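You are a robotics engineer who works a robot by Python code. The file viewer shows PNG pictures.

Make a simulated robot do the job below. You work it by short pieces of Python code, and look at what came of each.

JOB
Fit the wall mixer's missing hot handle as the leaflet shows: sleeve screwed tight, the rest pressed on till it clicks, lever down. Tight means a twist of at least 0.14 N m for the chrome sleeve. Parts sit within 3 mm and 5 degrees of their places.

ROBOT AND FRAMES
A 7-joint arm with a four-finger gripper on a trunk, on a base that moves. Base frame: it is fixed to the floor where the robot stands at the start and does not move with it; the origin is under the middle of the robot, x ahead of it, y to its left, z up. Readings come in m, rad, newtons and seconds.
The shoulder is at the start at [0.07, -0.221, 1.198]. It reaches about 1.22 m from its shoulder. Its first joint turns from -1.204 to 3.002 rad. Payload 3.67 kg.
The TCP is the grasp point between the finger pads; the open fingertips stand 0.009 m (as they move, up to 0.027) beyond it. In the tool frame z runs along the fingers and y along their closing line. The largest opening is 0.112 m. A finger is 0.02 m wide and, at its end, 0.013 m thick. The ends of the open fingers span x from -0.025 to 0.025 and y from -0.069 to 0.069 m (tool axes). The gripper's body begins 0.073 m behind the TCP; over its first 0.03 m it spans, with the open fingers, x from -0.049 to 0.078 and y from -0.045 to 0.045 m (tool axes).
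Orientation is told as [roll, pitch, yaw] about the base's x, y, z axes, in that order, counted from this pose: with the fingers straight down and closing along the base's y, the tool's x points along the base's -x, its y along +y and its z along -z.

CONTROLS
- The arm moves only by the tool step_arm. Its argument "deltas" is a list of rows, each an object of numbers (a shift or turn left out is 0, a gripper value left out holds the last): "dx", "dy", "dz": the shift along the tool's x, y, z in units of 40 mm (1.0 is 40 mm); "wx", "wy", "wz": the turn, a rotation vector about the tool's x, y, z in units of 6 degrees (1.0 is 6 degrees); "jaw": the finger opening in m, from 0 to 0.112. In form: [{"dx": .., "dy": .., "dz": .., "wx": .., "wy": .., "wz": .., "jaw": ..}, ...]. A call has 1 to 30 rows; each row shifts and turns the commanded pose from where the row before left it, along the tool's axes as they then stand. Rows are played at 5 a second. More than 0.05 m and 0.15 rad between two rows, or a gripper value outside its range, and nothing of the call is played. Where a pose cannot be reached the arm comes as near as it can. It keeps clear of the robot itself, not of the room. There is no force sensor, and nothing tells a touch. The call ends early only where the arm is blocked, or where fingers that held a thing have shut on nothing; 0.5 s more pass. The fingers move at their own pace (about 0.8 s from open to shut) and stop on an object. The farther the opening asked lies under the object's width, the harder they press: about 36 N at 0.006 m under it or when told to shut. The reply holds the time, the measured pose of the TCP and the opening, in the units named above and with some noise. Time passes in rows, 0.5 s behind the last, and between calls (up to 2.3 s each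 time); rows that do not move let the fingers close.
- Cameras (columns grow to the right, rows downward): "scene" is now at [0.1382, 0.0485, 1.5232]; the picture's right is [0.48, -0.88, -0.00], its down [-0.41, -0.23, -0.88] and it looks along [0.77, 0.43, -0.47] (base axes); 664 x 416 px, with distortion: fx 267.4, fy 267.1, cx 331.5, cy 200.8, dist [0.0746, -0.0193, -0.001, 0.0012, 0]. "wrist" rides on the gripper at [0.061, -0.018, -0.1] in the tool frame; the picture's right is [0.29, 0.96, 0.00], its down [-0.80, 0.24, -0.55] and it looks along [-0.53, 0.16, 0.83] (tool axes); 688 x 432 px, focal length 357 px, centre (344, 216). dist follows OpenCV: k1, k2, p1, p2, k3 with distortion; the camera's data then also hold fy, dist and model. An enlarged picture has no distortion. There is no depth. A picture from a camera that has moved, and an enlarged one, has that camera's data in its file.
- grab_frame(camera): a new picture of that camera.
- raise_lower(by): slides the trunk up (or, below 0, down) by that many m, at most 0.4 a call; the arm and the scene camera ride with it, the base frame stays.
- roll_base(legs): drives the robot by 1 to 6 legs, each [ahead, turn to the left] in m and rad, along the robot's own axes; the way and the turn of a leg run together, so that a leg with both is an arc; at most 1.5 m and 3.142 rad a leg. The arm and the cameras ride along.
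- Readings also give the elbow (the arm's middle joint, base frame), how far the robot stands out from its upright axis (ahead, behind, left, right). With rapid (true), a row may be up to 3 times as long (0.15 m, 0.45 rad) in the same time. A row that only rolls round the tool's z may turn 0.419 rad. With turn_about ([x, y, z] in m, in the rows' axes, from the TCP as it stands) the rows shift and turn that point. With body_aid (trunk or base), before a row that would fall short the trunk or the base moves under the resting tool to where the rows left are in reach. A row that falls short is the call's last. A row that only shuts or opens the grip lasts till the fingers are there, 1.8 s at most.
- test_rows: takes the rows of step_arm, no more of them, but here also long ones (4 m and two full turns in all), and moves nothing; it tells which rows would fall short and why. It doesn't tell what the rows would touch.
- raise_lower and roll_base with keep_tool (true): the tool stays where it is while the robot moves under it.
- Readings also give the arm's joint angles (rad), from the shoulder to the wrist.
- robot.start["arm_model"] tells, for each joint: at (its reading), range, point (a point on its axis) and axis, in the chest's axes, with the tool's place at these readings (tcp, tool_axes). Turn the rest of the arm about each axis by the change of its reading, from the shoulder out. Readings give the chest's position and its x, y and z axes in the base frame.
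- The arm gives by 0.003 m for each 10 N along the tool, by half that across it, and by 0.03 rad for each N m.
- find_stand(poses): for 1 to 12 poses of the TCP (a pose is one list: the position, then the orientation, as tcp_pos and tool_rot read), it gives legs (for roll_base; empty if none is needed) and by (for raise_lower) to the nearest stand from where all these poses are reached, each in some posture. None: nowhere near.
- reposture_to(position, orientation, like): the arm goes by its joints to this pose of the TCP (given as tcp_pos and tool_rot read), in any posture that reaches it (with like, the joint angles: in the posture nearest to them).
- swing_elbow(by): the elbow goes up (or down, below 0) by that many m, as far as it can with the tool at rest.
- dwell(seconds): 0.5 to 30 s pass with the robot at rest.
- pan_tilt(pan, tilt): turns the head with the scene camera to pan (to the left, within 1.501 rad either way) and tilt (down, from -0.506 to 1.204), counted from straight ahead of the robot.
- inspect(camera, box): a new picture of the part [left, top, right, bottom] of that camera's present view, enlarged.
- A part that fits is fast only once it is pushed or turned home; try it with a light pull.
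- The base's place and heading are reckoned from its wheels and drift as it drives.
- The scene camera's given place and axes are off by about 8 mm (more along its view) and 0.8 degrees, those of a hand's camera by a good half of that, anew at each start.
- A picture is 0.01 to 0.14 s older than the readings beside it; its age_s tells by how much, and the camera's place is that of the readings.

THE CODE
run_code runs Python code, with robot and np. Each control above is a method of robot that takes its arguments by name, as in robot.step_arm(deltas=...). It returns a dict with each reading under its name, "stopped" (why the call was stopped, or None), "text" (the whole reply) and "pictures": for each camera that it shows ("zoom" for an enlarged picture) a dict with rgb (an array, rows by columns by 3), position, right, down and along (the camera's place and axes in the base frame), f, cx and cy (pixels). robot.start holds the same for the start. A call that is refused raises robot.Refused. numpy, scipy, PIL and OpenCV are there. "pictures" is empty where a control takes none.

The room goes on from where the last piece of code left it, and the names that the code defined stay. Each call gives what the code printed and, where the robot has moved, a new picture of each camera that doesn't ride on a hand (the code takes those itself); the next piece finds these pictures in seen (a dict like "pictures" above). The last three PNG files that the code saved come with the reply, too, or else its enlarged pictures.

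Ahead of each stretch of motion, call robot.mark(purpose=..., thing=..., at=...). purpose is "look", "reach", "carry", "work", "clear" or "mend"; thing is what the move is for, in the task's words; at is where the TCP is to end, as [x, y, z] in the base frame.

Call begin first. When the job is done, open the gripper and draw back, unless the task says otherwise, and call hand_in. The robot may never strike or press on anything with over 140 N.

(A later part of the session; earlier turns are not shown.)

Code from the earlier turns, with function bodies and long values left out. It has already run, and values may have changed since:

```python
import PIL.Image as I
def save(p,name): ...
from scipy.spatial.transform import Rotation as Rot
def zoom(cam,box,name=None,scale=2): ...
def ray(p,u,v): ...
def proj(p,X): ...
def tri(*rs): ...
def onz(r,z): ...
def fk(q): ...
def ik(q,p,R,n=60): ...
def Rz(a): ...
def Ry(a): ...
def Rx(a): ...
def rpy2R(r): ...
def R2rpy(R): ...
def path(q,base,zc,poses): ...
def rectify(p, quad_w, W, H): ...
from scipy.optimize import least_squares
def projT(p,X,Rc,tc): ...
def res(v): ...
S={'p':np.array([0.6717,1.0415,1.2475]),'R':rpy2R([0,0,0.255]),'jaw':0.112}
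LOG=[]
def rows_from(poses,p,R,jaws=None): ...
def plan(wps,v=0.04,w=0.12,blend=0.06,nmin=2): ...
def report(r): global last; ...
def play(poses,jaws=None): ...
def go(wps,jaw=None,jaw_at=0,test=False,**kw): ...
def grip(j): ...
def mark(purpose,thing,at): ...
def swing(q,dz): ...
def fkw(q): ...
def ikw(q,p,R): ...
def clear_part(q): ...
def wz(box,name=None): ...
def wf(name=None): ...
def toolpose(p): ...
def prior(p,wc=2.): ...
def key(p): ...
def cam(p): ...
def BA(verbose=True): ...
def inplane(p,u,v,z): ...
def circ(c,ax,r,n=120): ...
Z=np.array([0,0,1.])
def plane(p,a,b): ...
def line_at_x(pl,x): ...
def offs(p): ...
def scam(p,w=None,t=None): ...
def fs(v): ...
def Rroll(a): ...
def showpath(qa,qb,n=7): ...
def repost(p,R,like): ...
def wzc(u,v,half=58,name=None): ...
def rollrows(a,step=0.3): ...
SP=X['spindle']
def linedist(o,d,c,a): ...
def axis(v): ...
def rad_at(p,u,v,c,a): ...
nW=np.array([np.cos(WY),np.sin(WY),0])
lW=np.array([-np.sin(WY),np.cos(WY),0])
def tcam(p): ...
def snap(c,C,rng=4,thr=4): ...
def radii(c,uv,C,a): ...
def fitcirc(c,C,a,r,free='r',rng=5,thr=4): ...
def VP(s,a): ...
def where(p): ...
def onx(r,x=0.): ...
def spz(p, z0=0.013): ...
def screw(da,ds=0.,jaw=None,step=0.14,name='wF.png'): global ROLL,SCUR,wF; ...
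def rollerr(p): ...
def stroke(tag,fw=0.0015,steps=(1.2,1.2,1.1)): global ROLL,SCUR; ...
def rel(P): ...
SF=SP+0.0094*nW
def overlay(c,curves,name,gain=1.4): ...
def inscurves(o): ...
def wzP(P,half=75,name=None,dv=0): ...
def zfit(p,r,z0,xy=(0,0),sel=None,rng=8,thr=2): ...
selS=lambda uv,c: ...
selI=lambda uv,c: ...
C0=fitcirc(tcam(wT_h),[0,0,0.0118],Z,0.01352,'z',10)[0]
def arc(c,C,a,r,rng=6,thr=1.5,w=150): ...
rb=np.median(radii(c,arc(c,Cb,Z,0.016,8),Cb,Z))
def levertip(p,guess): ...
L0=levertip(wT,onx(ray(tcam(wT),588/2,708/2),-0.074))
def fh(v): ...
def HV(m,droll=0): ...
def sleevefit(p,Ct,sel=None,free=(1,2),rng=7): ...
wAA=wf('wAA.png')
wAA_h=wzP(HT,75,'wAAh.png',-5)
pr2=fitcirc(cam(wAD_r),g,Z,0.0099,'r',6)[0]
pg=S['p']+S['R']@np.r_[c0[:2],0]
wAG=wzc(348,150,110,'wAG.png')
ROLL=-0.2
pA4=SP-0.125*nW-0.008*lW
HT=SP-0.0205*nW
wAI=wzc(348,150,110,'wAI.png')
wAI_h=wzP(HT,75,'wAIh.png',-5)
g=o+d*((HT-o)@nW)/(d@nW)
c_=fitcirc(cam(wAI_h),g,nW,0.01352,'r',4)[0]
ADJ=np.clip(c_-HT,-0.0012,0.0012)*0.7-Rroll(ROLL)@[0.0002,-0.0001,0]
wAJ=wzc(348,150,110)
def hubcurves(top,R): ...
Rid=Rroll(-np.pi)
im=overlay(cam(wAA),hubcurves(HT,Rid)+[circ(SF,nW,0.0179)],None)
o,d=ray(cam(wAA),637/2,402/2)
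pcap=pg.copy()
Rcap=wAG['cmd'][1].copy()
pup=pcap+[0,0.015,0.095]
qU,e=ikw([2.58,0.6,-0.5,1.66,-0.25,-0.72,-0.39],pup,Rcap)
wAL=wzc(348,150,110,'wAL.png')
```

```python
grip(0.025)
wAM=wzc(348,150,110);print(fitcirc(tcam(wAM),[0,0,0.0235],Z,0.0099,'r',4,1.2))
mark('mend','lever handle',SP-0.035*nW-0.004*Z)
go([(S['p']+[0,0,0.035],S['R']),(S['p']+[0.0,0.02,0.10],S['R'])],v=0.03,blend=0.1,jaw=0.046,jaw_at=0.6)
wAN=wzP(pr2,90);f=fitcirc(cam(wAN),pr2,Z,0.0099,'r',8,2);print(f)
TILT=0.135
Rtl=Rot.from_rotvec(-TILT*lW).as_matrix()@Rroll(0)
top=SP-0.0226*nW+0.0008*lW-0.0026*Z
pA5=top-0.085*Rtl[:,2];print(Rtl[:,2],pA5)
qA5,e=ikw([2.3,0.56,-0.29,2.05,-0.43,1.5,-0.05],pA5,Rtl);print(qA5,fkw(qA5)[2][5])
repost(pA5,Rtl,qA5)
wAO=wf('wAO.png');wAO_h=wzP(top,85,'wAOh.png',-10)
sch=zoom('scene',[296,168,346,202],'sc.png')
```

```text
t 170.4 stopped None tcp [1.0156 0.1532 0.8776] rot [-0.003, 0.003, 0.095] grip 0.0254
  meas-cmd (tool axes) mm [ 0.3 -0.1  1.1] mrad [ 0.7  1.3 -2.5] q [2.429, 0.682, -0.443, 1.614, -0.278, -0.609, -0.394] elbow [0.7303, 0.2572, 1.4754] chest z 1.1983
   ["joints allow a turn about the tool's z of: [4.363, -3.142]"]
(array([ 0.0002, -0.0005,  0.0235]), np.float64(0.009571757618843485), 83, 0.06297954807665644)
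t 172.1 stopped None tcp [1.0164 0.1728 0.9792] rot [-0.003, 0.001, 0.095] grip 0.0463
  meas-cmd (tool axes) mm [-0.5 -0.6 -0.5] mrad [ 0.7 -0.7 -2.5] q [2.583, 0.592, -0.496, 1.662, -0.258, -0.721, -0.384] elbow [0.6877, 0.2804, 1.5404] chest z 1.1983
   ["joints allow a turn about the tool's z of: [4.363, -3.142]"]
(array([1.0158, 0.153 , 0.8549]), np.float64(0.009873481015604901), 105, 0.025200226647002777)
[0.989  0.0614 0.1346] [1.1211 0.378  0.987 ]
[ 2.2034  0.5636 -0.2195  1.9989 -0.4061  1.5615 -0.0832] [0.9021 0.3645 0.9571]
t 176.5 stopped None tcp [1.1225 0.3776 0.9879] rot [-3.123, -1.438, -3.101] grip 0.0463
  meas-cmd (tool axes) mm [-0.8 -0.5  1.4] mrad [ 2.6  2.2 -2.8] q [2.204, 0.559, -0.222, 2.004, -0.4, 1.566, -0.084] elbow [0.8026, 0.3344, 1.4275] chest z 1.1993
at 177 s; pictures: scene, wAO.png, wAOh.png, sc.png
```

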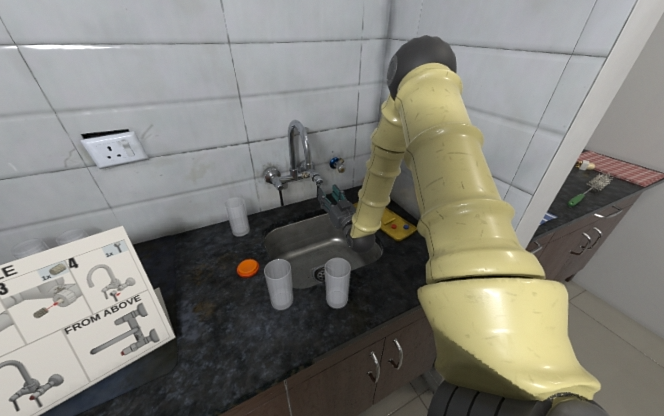

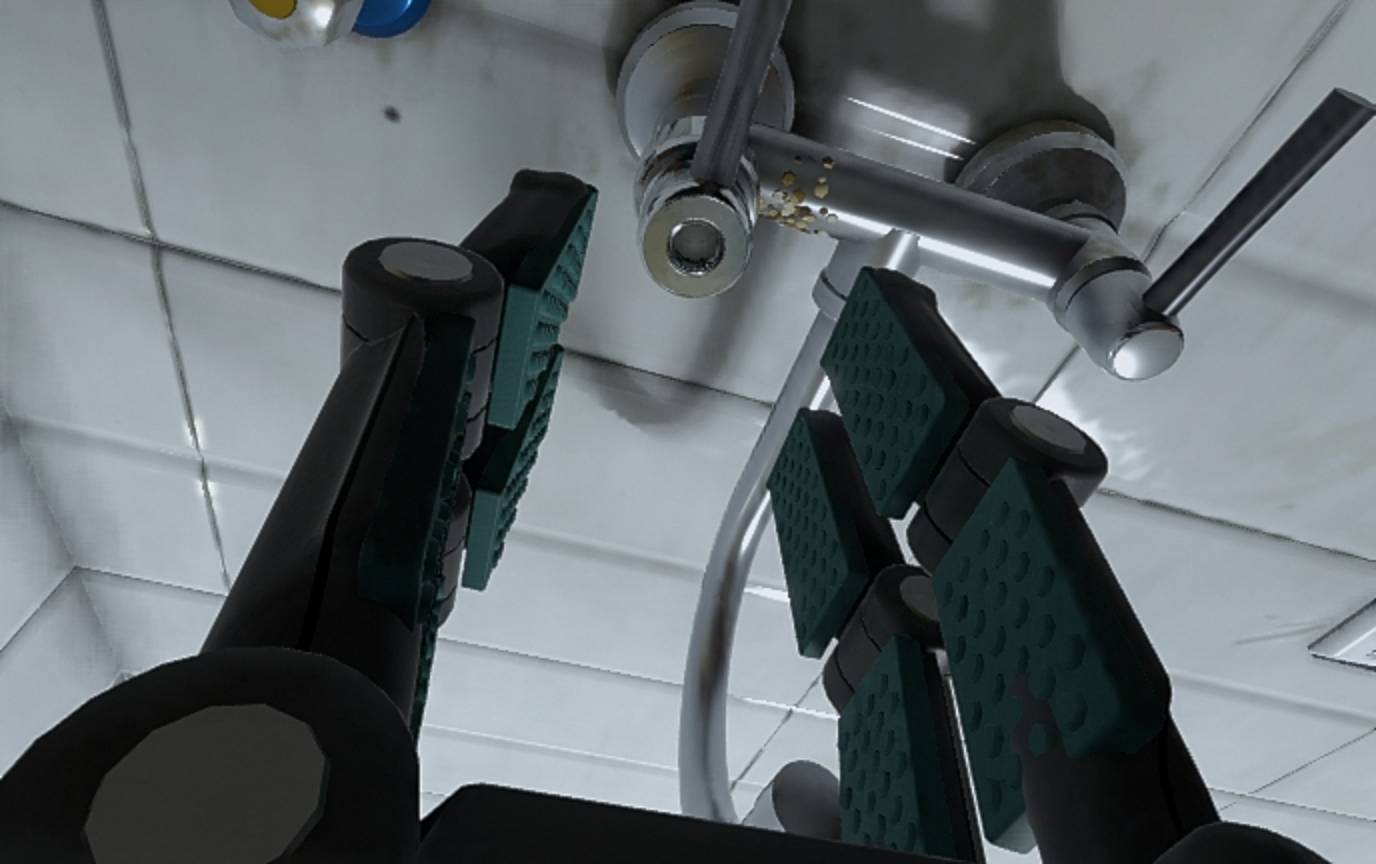

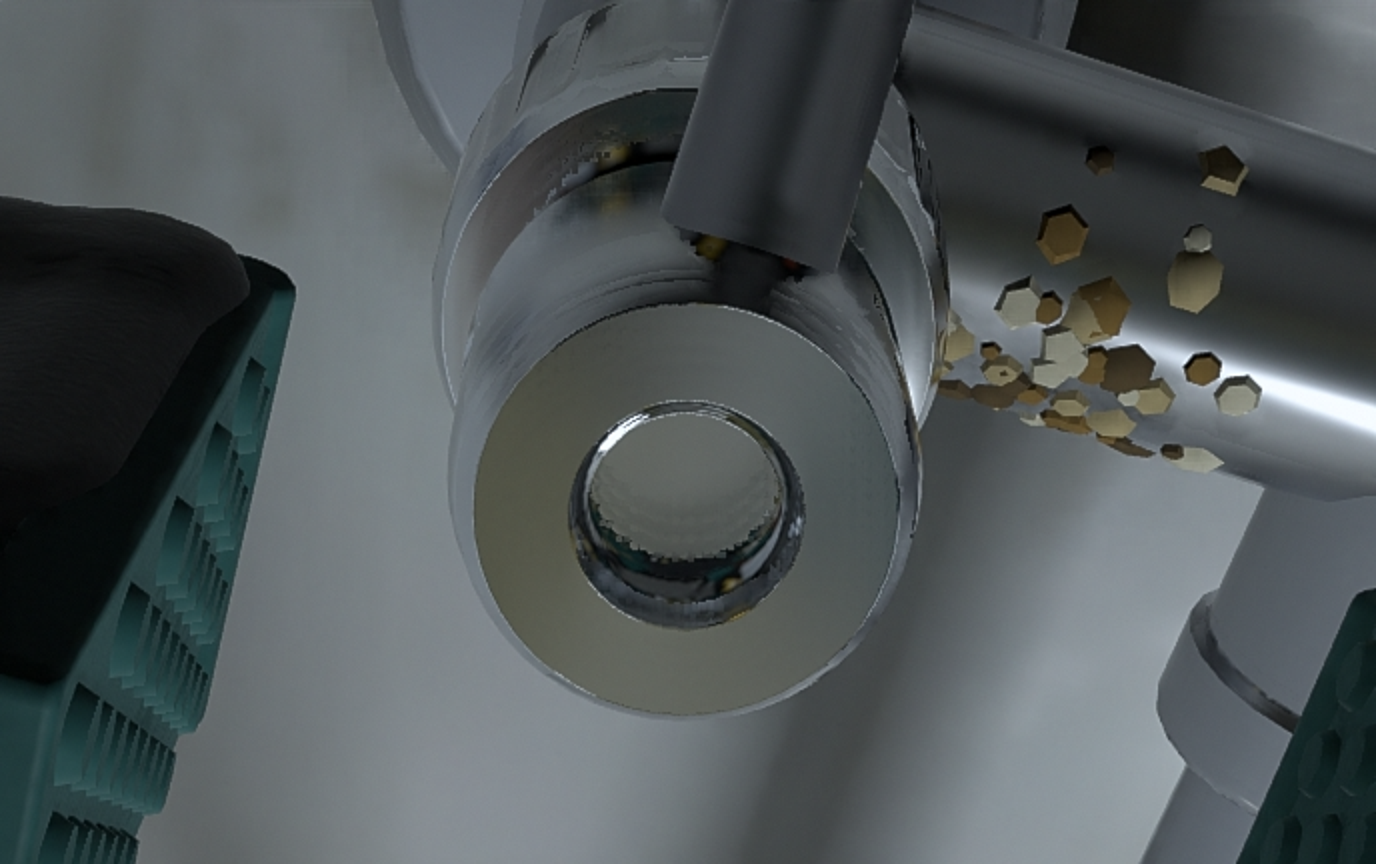

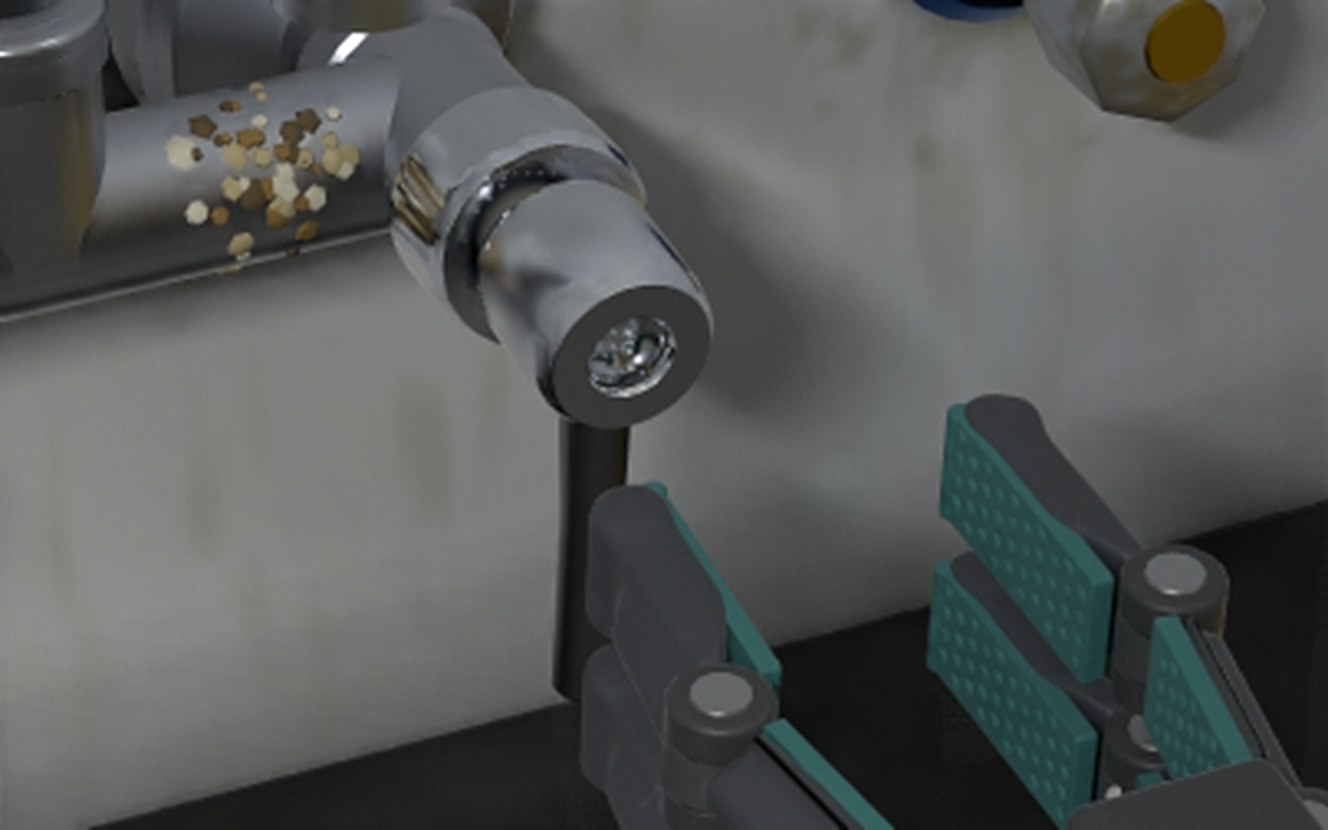

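```python
a0=Rtl[:,2];E=[]
for p,uv in((wAI_h,(724,456)),(wAA_h,(666,526)),(wAO_h,(687,515))):
    c=cam(p);o,d=ray(c,uv[0]/2,uv[1]/2);g=o+d*((top-o)@a0)/(d@a0)
    C,r_,n,m=fitcirc(c,g,a0,0.01352,'r',4);print(rel(C),r_,n,m);E.append((c,snap(c,circ(C,a0,r_,200),2,3)))
Rh0=Rtl@Rz(np.pi)
def fh2(v):
    R=Rot.from_rotvec(v[3:]).as_matrix()@Rh0
    return np.concatenate([1000*(radii(c,uv,v[:3],R[:,2])-0.01352) for c,uv in E]+[np.tile((proj(cam(wAA),v[:3]+R@(L0-C0))-[637/2,403/2])*0.6,10)])
s_=least_squares(fh2,np.r_[top,0,0,0],loss='soft_l1',f_scale=0.1,x_scale=[.001]*3+[.02]*3);print(rel(s_.x[:3]),s_.x[3:])
top2=s_.x[:3];Rh2=Rot.from_rotvec(s_.x[3:]).as_matrix()@Rh0
overlay(cam(wAO_h),hubcurves(top2,Rh2)+[circ(SF,nW,0.0179)],'o1.png');overlay(cam(wAA_h),hubcurves(top2,Rh2)+[circ(SF,nW,0.0179)],'o2.png');
print('mouth',rel(top2+0.0292*Rh2[:,2]))
```

```text
[-22.61   0.79  -2.52] 0.01339835396684427 105 0.05905569041741651
[-22.57   0.51  -2.84] 0.013497902966414033 120 0.06174208786494887
[-22.62   0.73  -2.44] 0.013395177503592945 106 0.036320556325420035
[-23.    0.7  -2.6] [ 0.0075  0.0308 -0.0268]
mouth [ 6.03 -0.12  0.45]
at 177 s; pictures: o1.png, o2.png
```

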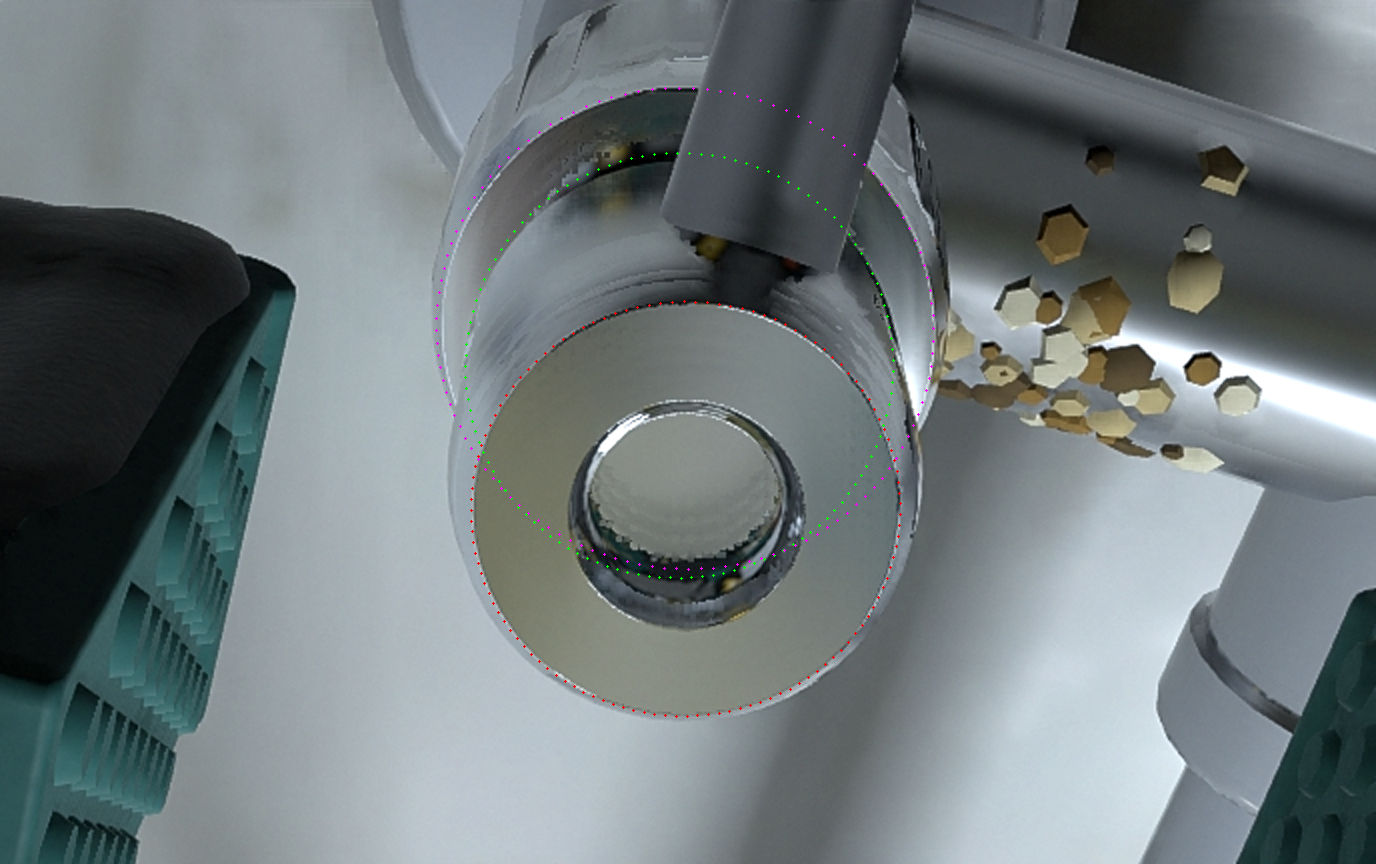

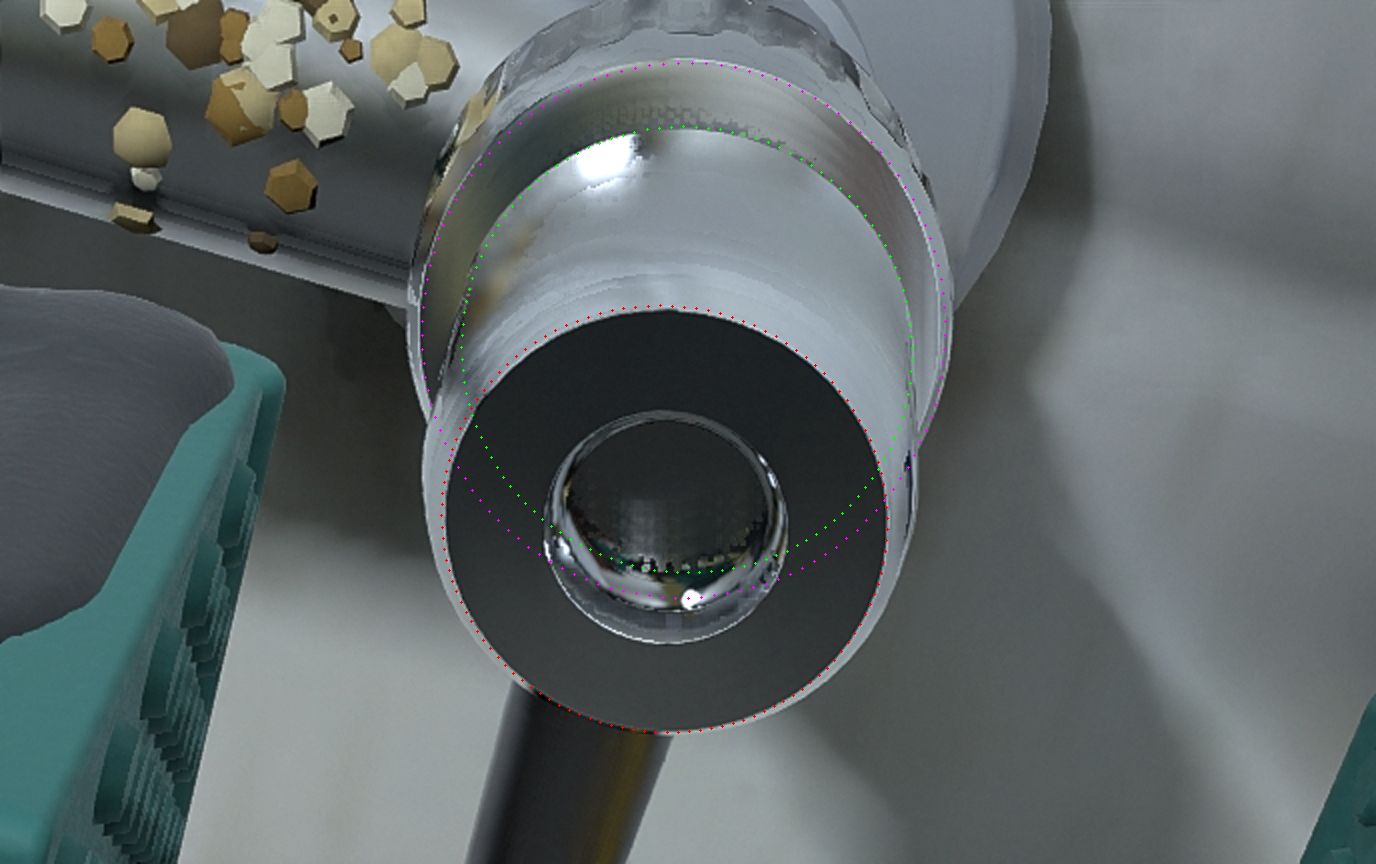

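```python
DP,DR=offs(wAO);ADJ=np.zeros(3);print(DP,Rot.from_matrix(DR).as_rotvec())
Rg=Rot.from_rotvec(-0.005*lW).as_matrix()@Rh2@Rz(np.pi)
pgh=top2-0.012*Rg[:,2]
mark('mend','lever handle',pgh)
go([(pgh-0.03*Rg[:,2]-DP,DR.T@Rg),(pgh-DP,DR.T@Rg)],v=0.018,blend=0.08)
wAP=wzc(348,150,110,'wAP.png');f=fitcirc(tcam(wAP),[0,0,0.012],Z,0.01352,'z',10);print(f)
assert f[2]>60 and np.abs(f[0][:2]).max()<0.0013
grip(0.02)
wAQ=wzc(348,150,110,'wAQ.png');wAQf=wf('wAQf.png');print(fitcirc(tcam(wAQ),[0,0,0.012],Z,0.01352,'z',10))
```

```text
[ 0.0003 -0.0002  0.0007] [-0.0028  0.0011 -0.004 ]
t 178.3 stopped None tcp [1.1942 0.3826 0.9968] rot [3.027, -1.462, -2.986] grip 0.0463
  meas-cmd (tool axes) mm [-0.2 -0.4  1.7] mrad [-2.6  2.7  0.8] q [2.187, 0.532, -0.173, 1.861, -0.34, 1.405, -0.051] elbow [0.8094, 0.3479, 1.4257] chest z 1.1993
   ["joints allow a turn about the tool's z of: [3.84, -3.84]"]
(array([-0.0004,  0.0002,  0.0137]), 0.01352, 89, 0.03594990164027673)
t 179.7 stopped None tcp [1.1942 0.3823 0.9971] rot [3.017, -1.462, -2.977] grip 0.0286
  meas-cmd (tool axes) mm [-0.5 -0.7  1.7] mrad [-1.5  2.8  1.7] q [2.187, 0.532, -0.173, 1.861, -0.34, 1.407, -0.049] elbow [0.8094, 0.3479, 1.4257] chest z 1.1994
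   ["joints allow a turn about the tool's z of: [3.84, -3.84]"]
(array([ 0.0005, -0.0007,  0.0121]), 0.01352, 72, 0.038997649963999105)
at 180 s; pictures: scene, wAP.png, wAQ.png, wAQf.png
```

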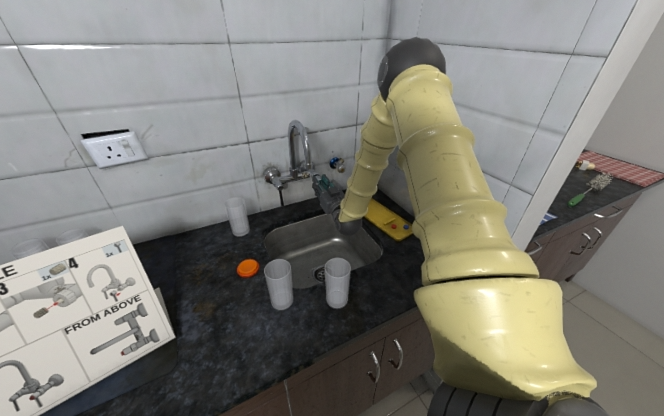

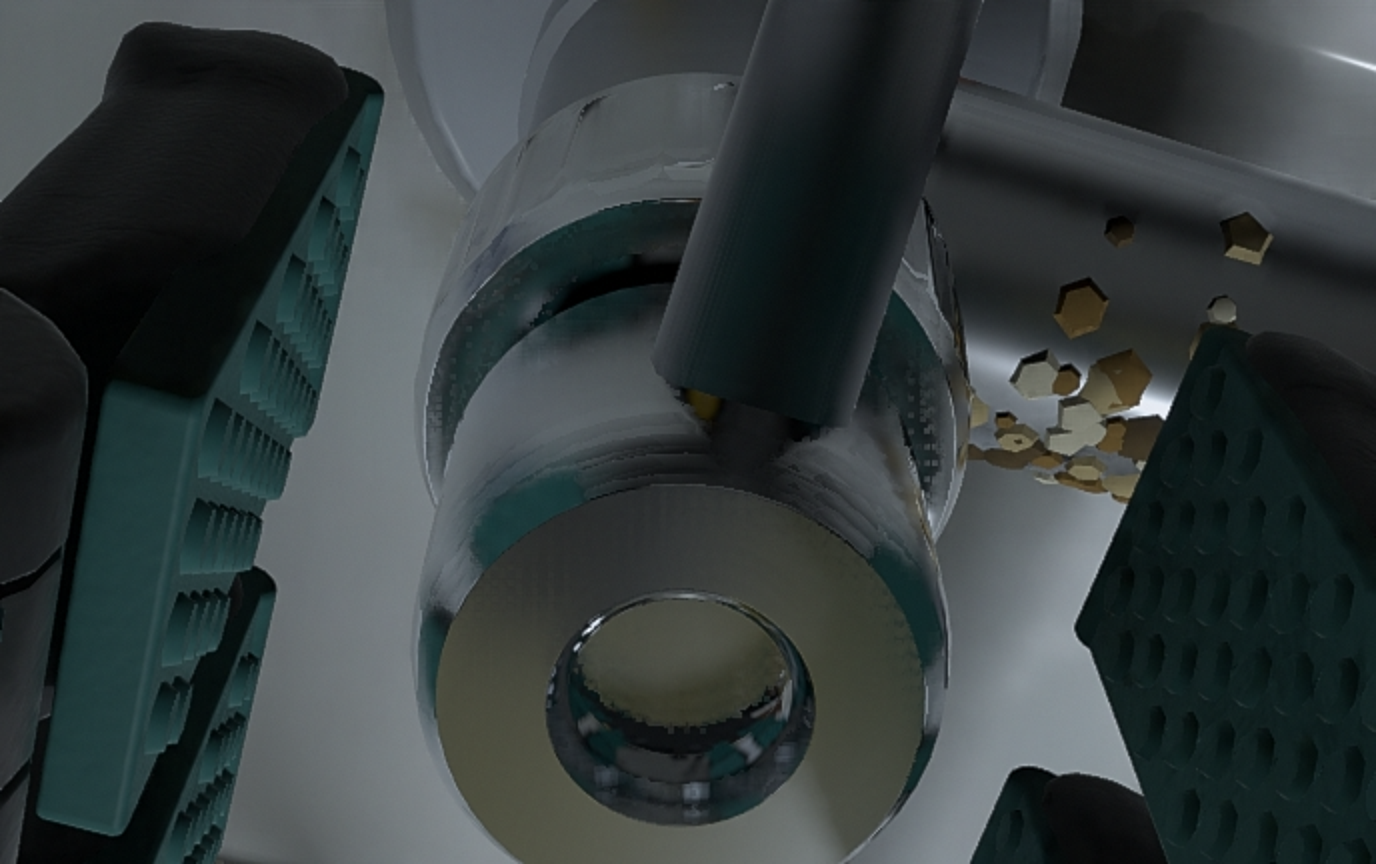

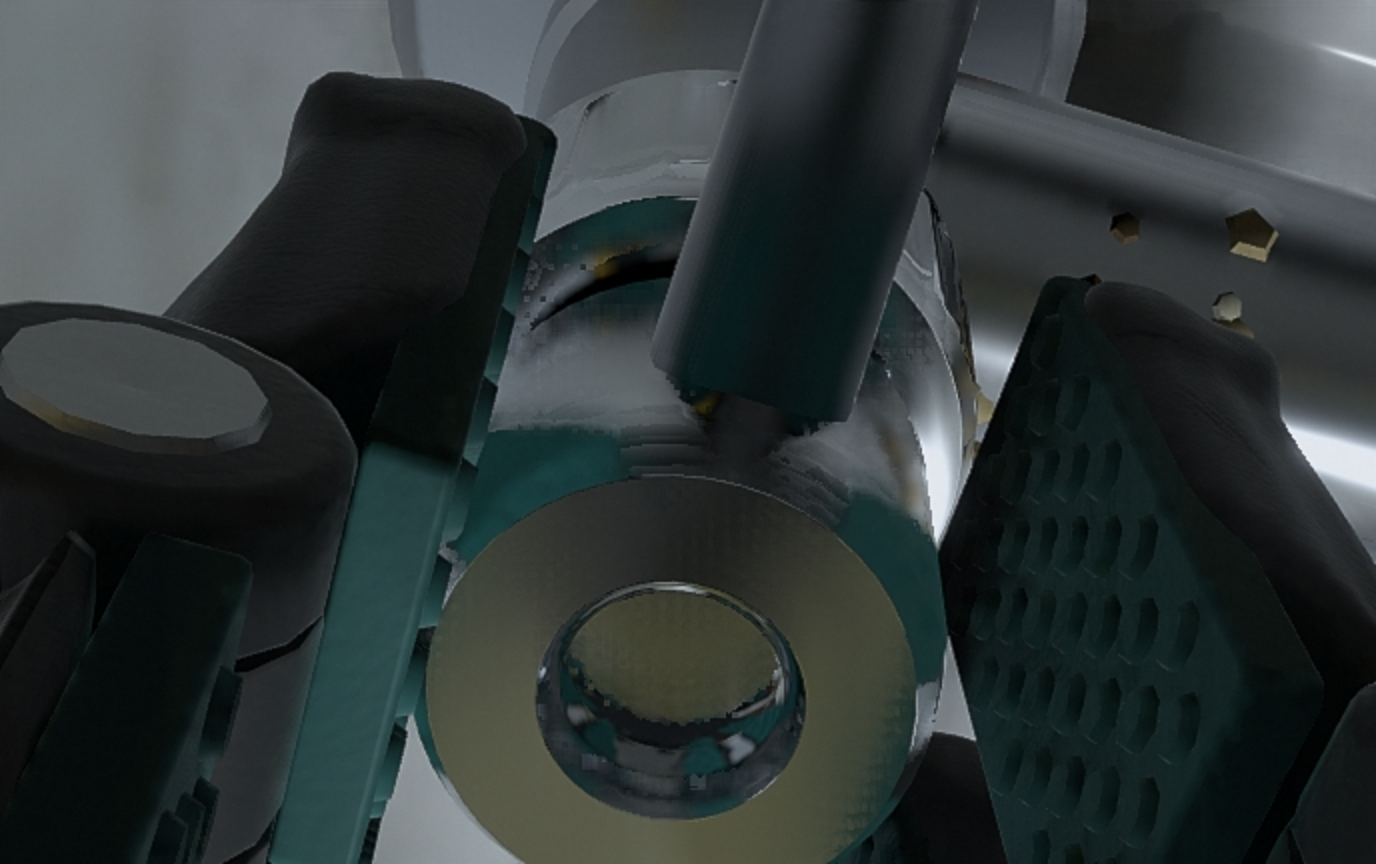

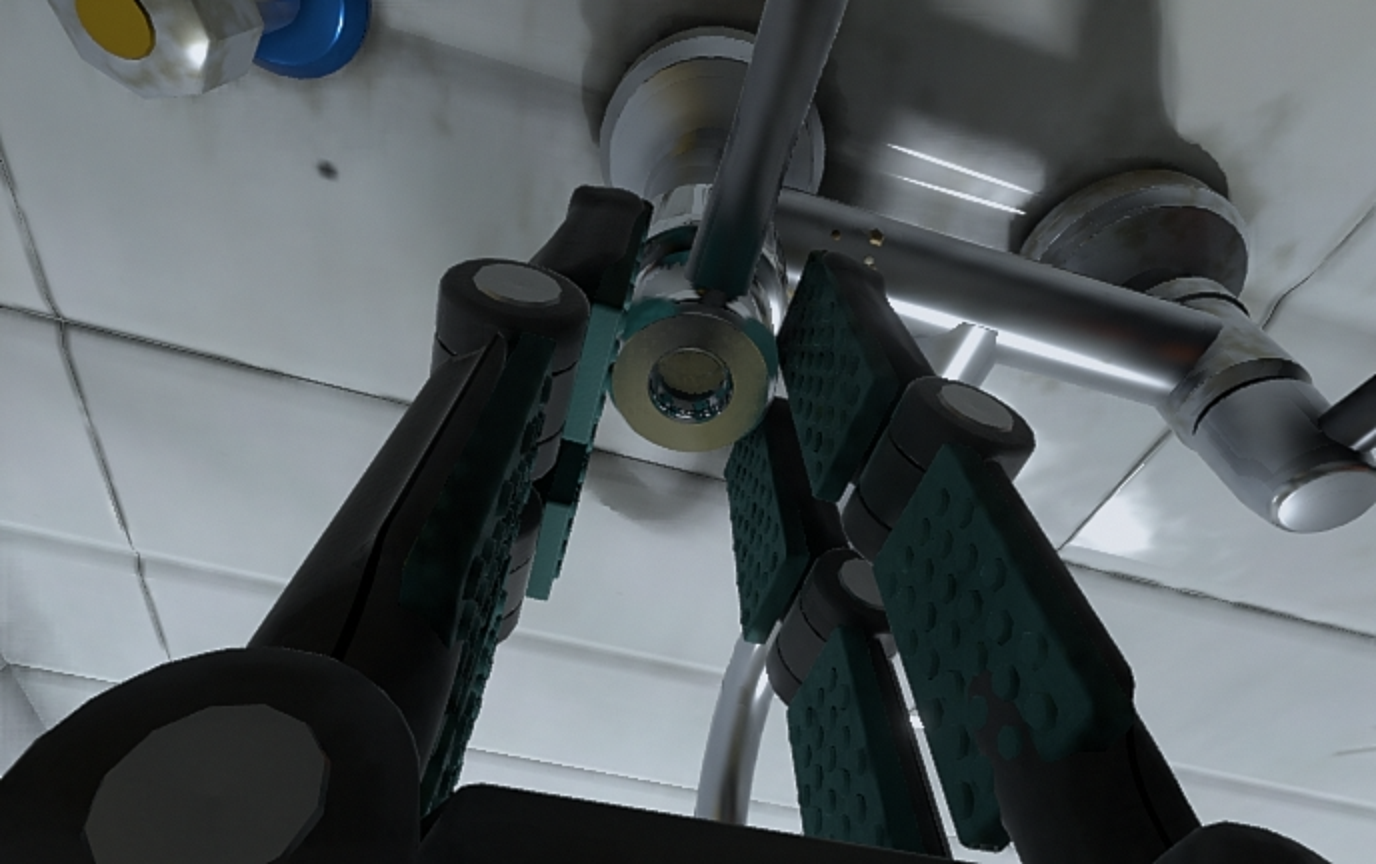

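```python
def fithandle(p,pf,lev,x0):
    c=tcam(p);v=np.array(x0,float)
    for it in range(3):
        Rm=Rot.from_rotvec(v[3:]).as_matrix();a=Rm[:,2]
        ut=snap(c,circ(v[:3],a,0.01352,240),3,2);ut=ut[ut[:,1]<428]
        ui=snap(c,circ(v[:3],a,0.00738,120),2,2)
        Cb=v[:3]+0.0275*a;ub=snap(c,circ(Cb,a,rb,400),7 if it==0 else 3,1.5);m=proj(c,Cb)
        ub=ub[(ub[:,1]<m[1]-5)&(((ub[:,0]>262)&(ub[:,0]<328))|(ub[:,0]>446))]
        def f_(v):
            Rm=Rot.from_rotvec(v[3:]).as_matrix();a=Rm[:,2]
            o,d=ray(tcam(pf),lev[0]/2,lev[1]/2);P=o+d*((v[:3]+0.011*a-o)@a)/(d@a)
            return np.r_[1000*(radii(c,ut,v[:3],a)-0.01352),500*(radii(c,ui,v[:3],a)-0.00738),1000*(radii(c,ub,v[:3]+0.0275*a,a)-rb),[1000*(P-v[:3])@Rm[:,1]]*5]
        s=least_squares(f_,v,loss='soft_l1',f_scale=0.05,x_scale=[.001]*3+[.02]*3);v=s.x
    print('handle in tool',v,len(ut),len(ub),np.median(np.abs(s.fun)));return v
HP=fithandle(wAQ,wAQf,(806,2),[0.0003,-0.0007,0.0125,-0.04,-0.02,0])
RHh=Rot.from_rotvec(HP[3:]).as_matrix();MO=HP[:3]+0.029*RHh[:,2];print(MO)
a,R=prior(wAQ);print('mouth now',rel(a+R@MO),'axis',(R@RHh[:,2])@lW,(R@RHh[:,2])[2])
overlay(tcam(wAQ),hubcurves(HP[:3],RHh)[:2],'o.png');
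```

```text
handle in tool [ 0.     -0.0004  0.0134 -0.0514 -0.0016 -0.0112] 172 70 0.043597773021987384
[-0.      0.001   0.0423]
mouth now [7.03 0.89 0.61] axis 0.029056812608599613 0.11007849245526904
at 180 s; pictures: o.png
```

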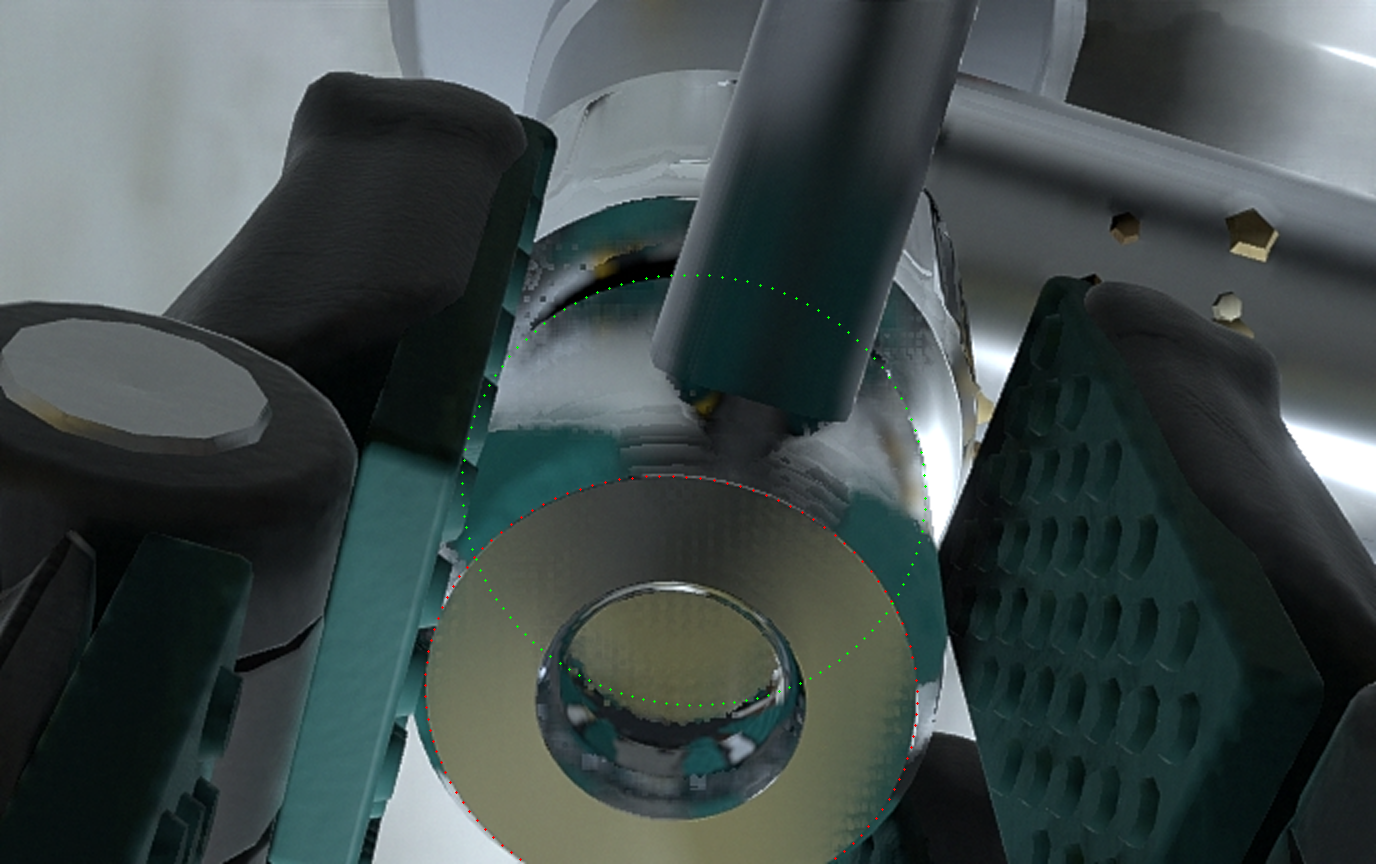

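```python
DP=(offs(wAO)[0]+offs(wAQ)[0])/2;DR=offs(wAQ)[1]
def HV(m,droll=0):
    R=Rroll(droll)@RHh.T;return (SP+m*nW-R@MO-DP+ADJ,DR.T@R)
ADJ=0.0004*lW+0.0002*Z
mark('mend','lever handle',HV(-0.035)[0])
poses=plan([HV(0.005)],w=0.04,nmin=3)
poses+= [HV(m) for m in(0.002,-0.002,-0.007,-0.015,-0.025,-0.032,-0.035)]
play(poses)
wAR=wzc(348,150,110);wARf=wf('wARf.png');where(wAR)
HP2=fithandle(wAR,wARf,(806,2),HP);R2=Rot.from_rotvec(HP2[3:]).as_matrix()
a,R=prior(wAR)
overlay(cam(wAR),hubcurves(a+R@HP2[:3],R@R2)[:2]+[circ(SF,nW,0.0179),circ(SF,nW,0.0084),circ(SP-0.0052*nW,nW,0.0063)],'o.png');
sc=zoom('scene',[294,162,344,194],'sc.png')
```

```text
t 182.4 stopped None tcp [1.1492 0.3814 1.0006] rot [1.531, -1.556, -1.522] grip 0.0286
  meas-cmd (tool axes) mm [ 0.   0.5 -1.1] mrad [-0.3  1.   4.3] q [2.276, 0.52, -0.222, 1.991, -0.302, 1.351, -0.072] elbow [0.7906, 0.3486, 1.4608] chest z 1.1993
   ["joints allow a turn about the tool's z of: [4.014, -3.316]"]
s,left,up mm [array([-78.6,   2.4,  -0.4]), array([-78.3,   1.1,   0.6])] cmd s -77.3 rot err [0.5 1.5 4. ]
handle in tool [-0.     -0.0004  0.0134 -0.0525 -0.0007 -0.0115] 173 71 0.03217964630136596
at 182 s; pictures: scene, wARf.png, o.png, sc.png
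```

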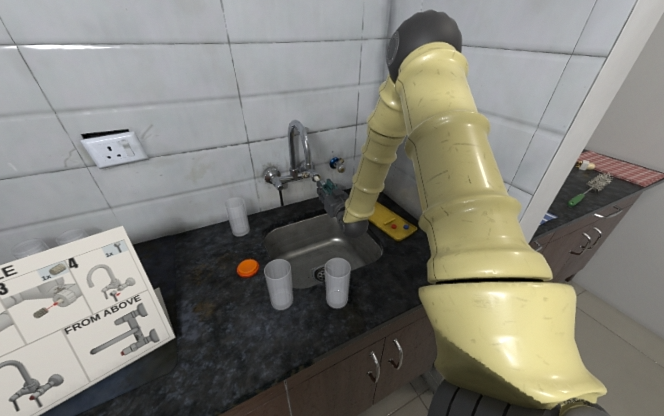

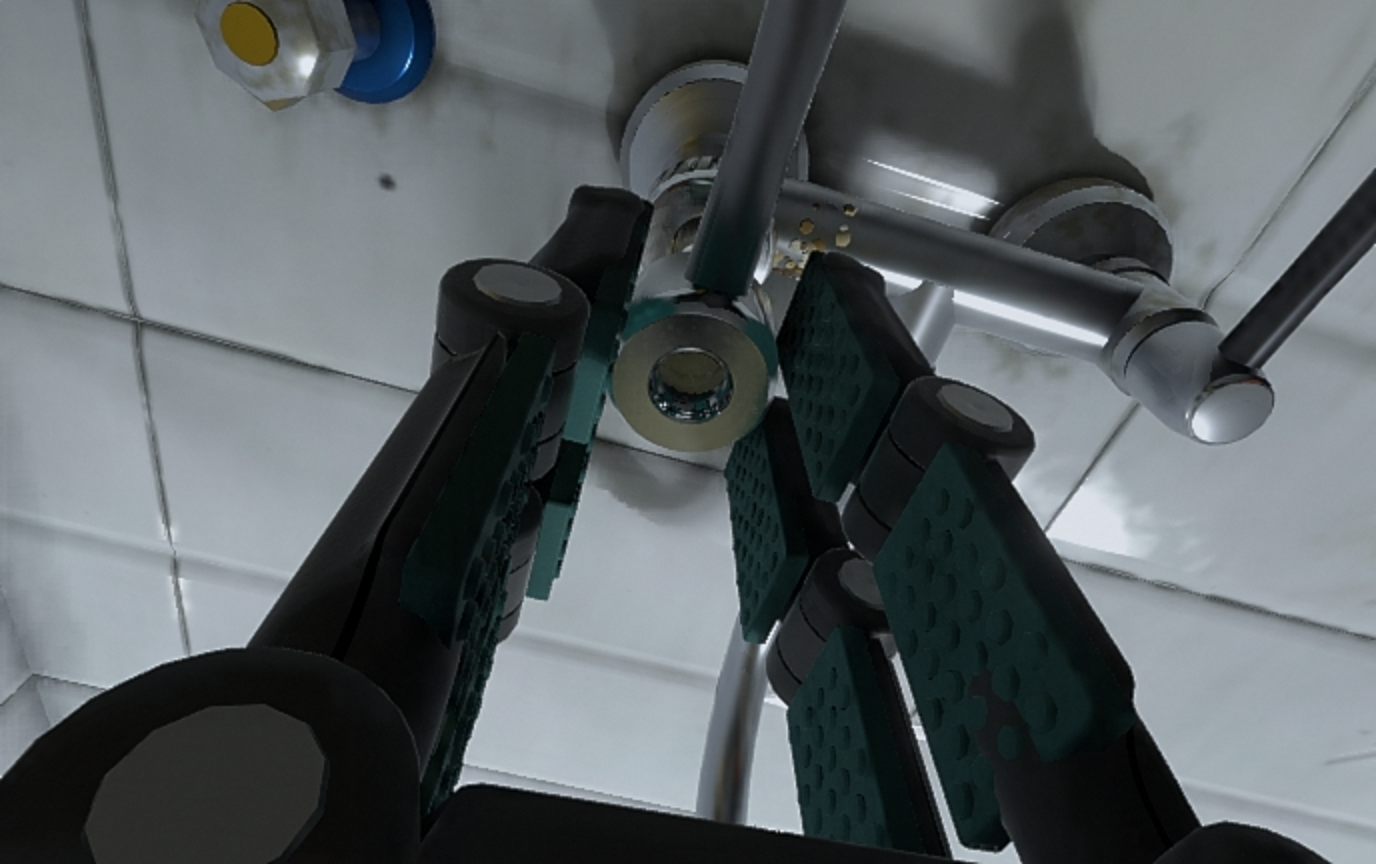

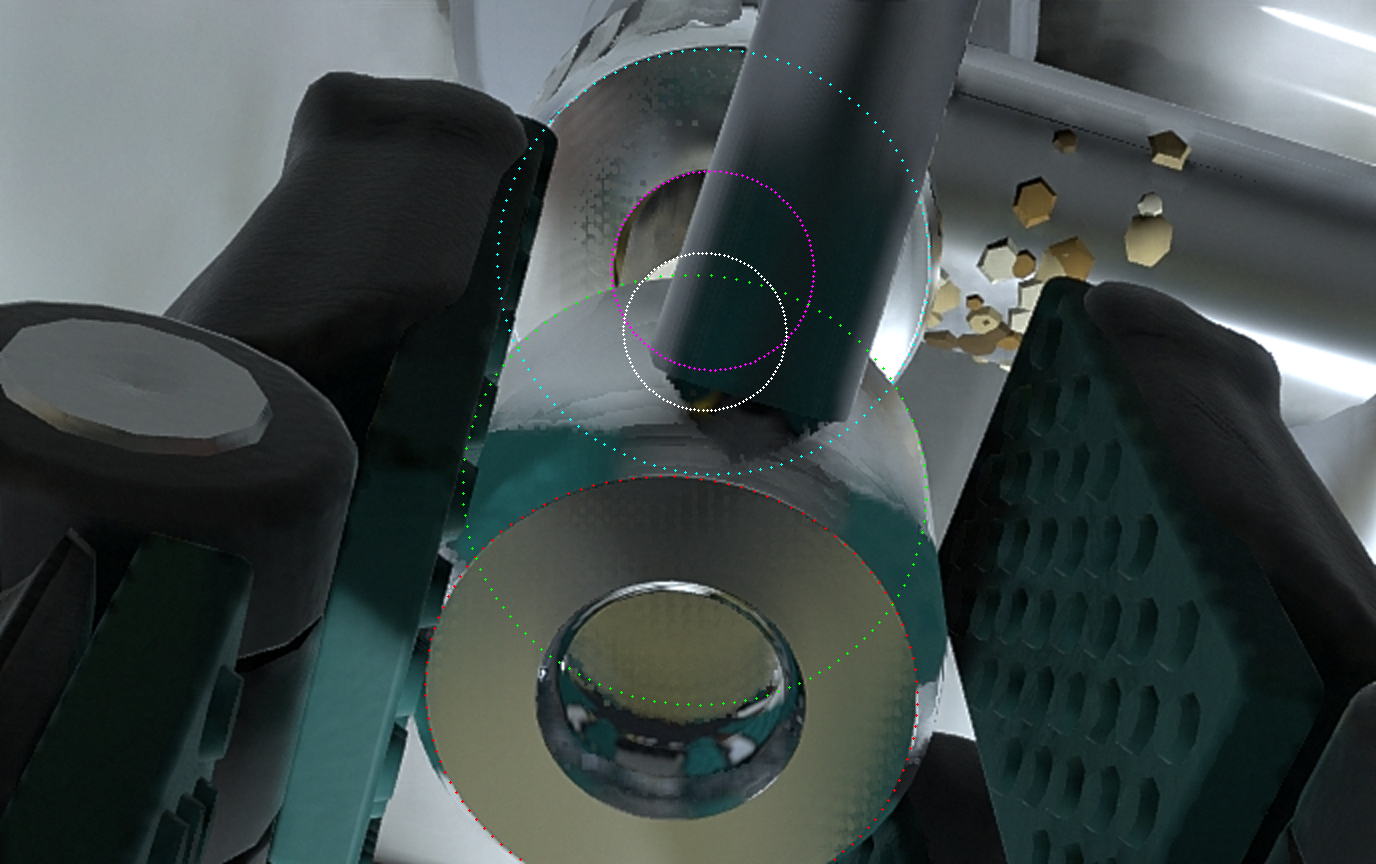

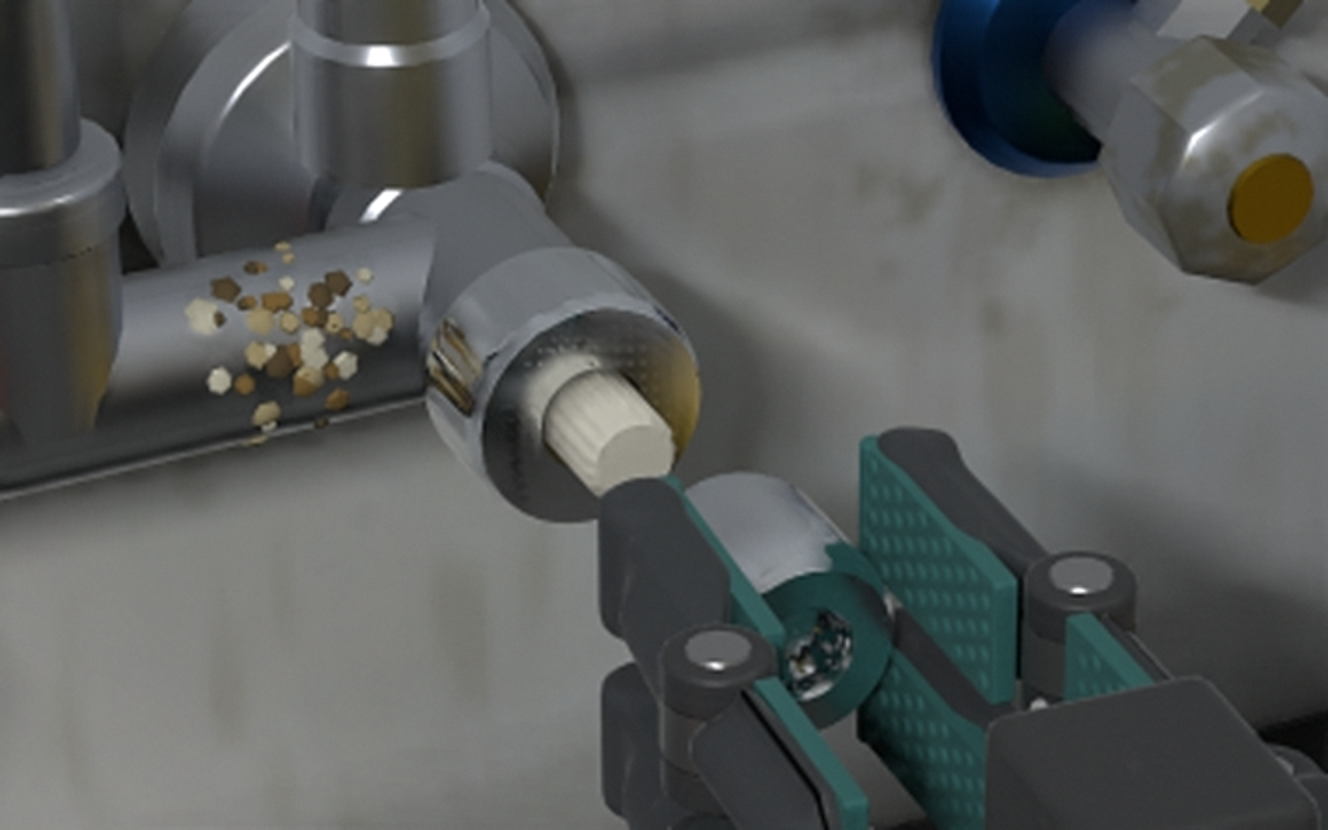

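```python
HP=HP2;RHh=R2;MO=HP[:3]+0.029*RHh[:,2]
DP,DR=offs(wAR);ADJ=np.zeros(3);print('mouth',rel(a+R@MO))
def gap(p,z0):
    # sleeve face along the handle's axis, from the mouth
    c=tcam(p);hp=fithandle(p,wARf,(806,2),HP);Rm=Rot.from_rotvec(hp[3:]).as_matrix();ax=Rm[:,2];mo=hp[:3]+0.029*ax;C=mo+z0*ax
    for it in range(3):
        uv=snap(c,circ(C,ax,0.0179,400),10 if it==0 else 3,3);m=proj(c,C);uv=uv[(uv[:,1]<m[1])&(((uv[:,0]>280)&(uv[:,0]<345))|(uv[:,0]>462))]
        s=least_squares(lambda v:1000*(radii(c,uv,C+v[0]*ax+v[1]*Rm[:,1],ax)-0.0179),[0,0],loss='cauchy',f_scale=0.1,x_scale=0.001);C=C+s.x[0]*ax+s.x[1]*Rm[:,1]
    print('sleeve face from mouth (mm)',np.round(1000*Rm.T@(C-mo),2),len(uv))
mark('mend','lever handle',HV(0.0095)[0])
play([HV(m) for m in(-0.031,-0.023,-0.015,-0.009,-0.005,-0.002,0.001,0.003,0.004)])
wAS=wzc(348,150,110,'wAS.png');where(wAS);gap(wAS,0.0055)
sc=zoom('scene',[294,162,344,194],'sc.png')
```

```text
mouth [-35.67   0.61  -0.15]
t 184.6 stopped None tcp [1.19   0.3832 1.0015] rot [1.05, -1.56, -1.042] grip 0.0286
  meas-cmd (tool axes) mm [-0.7  0.5  0.1] mrad [2.  5.9 1.9] q [2.246, 0.504, -0.195, 1.899, -0.283, 1.279, -0.061] elbow [0.8, 0.3592, 1.4556] chest z 1.1993
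   ["joints allow a turn about the tool's z of: [4.014, -3.491]"]
s,left,up mm [array([-37.8,   1.7,   0.5]), array([-37.2,   1.6,   1.2])] cmd s -38.4 rot err [1.1 6.5 1. ]
handle in tool [-0.     -0.0004  0.0134 -0.0485 -0.0013 -0.0108] 171 67 0.041421758684895976
sleeve face from mouth (mm) [ 0.   -0.1   6.66] 66
at 185 s; pictures: scene, wAS.png, sc.png
```

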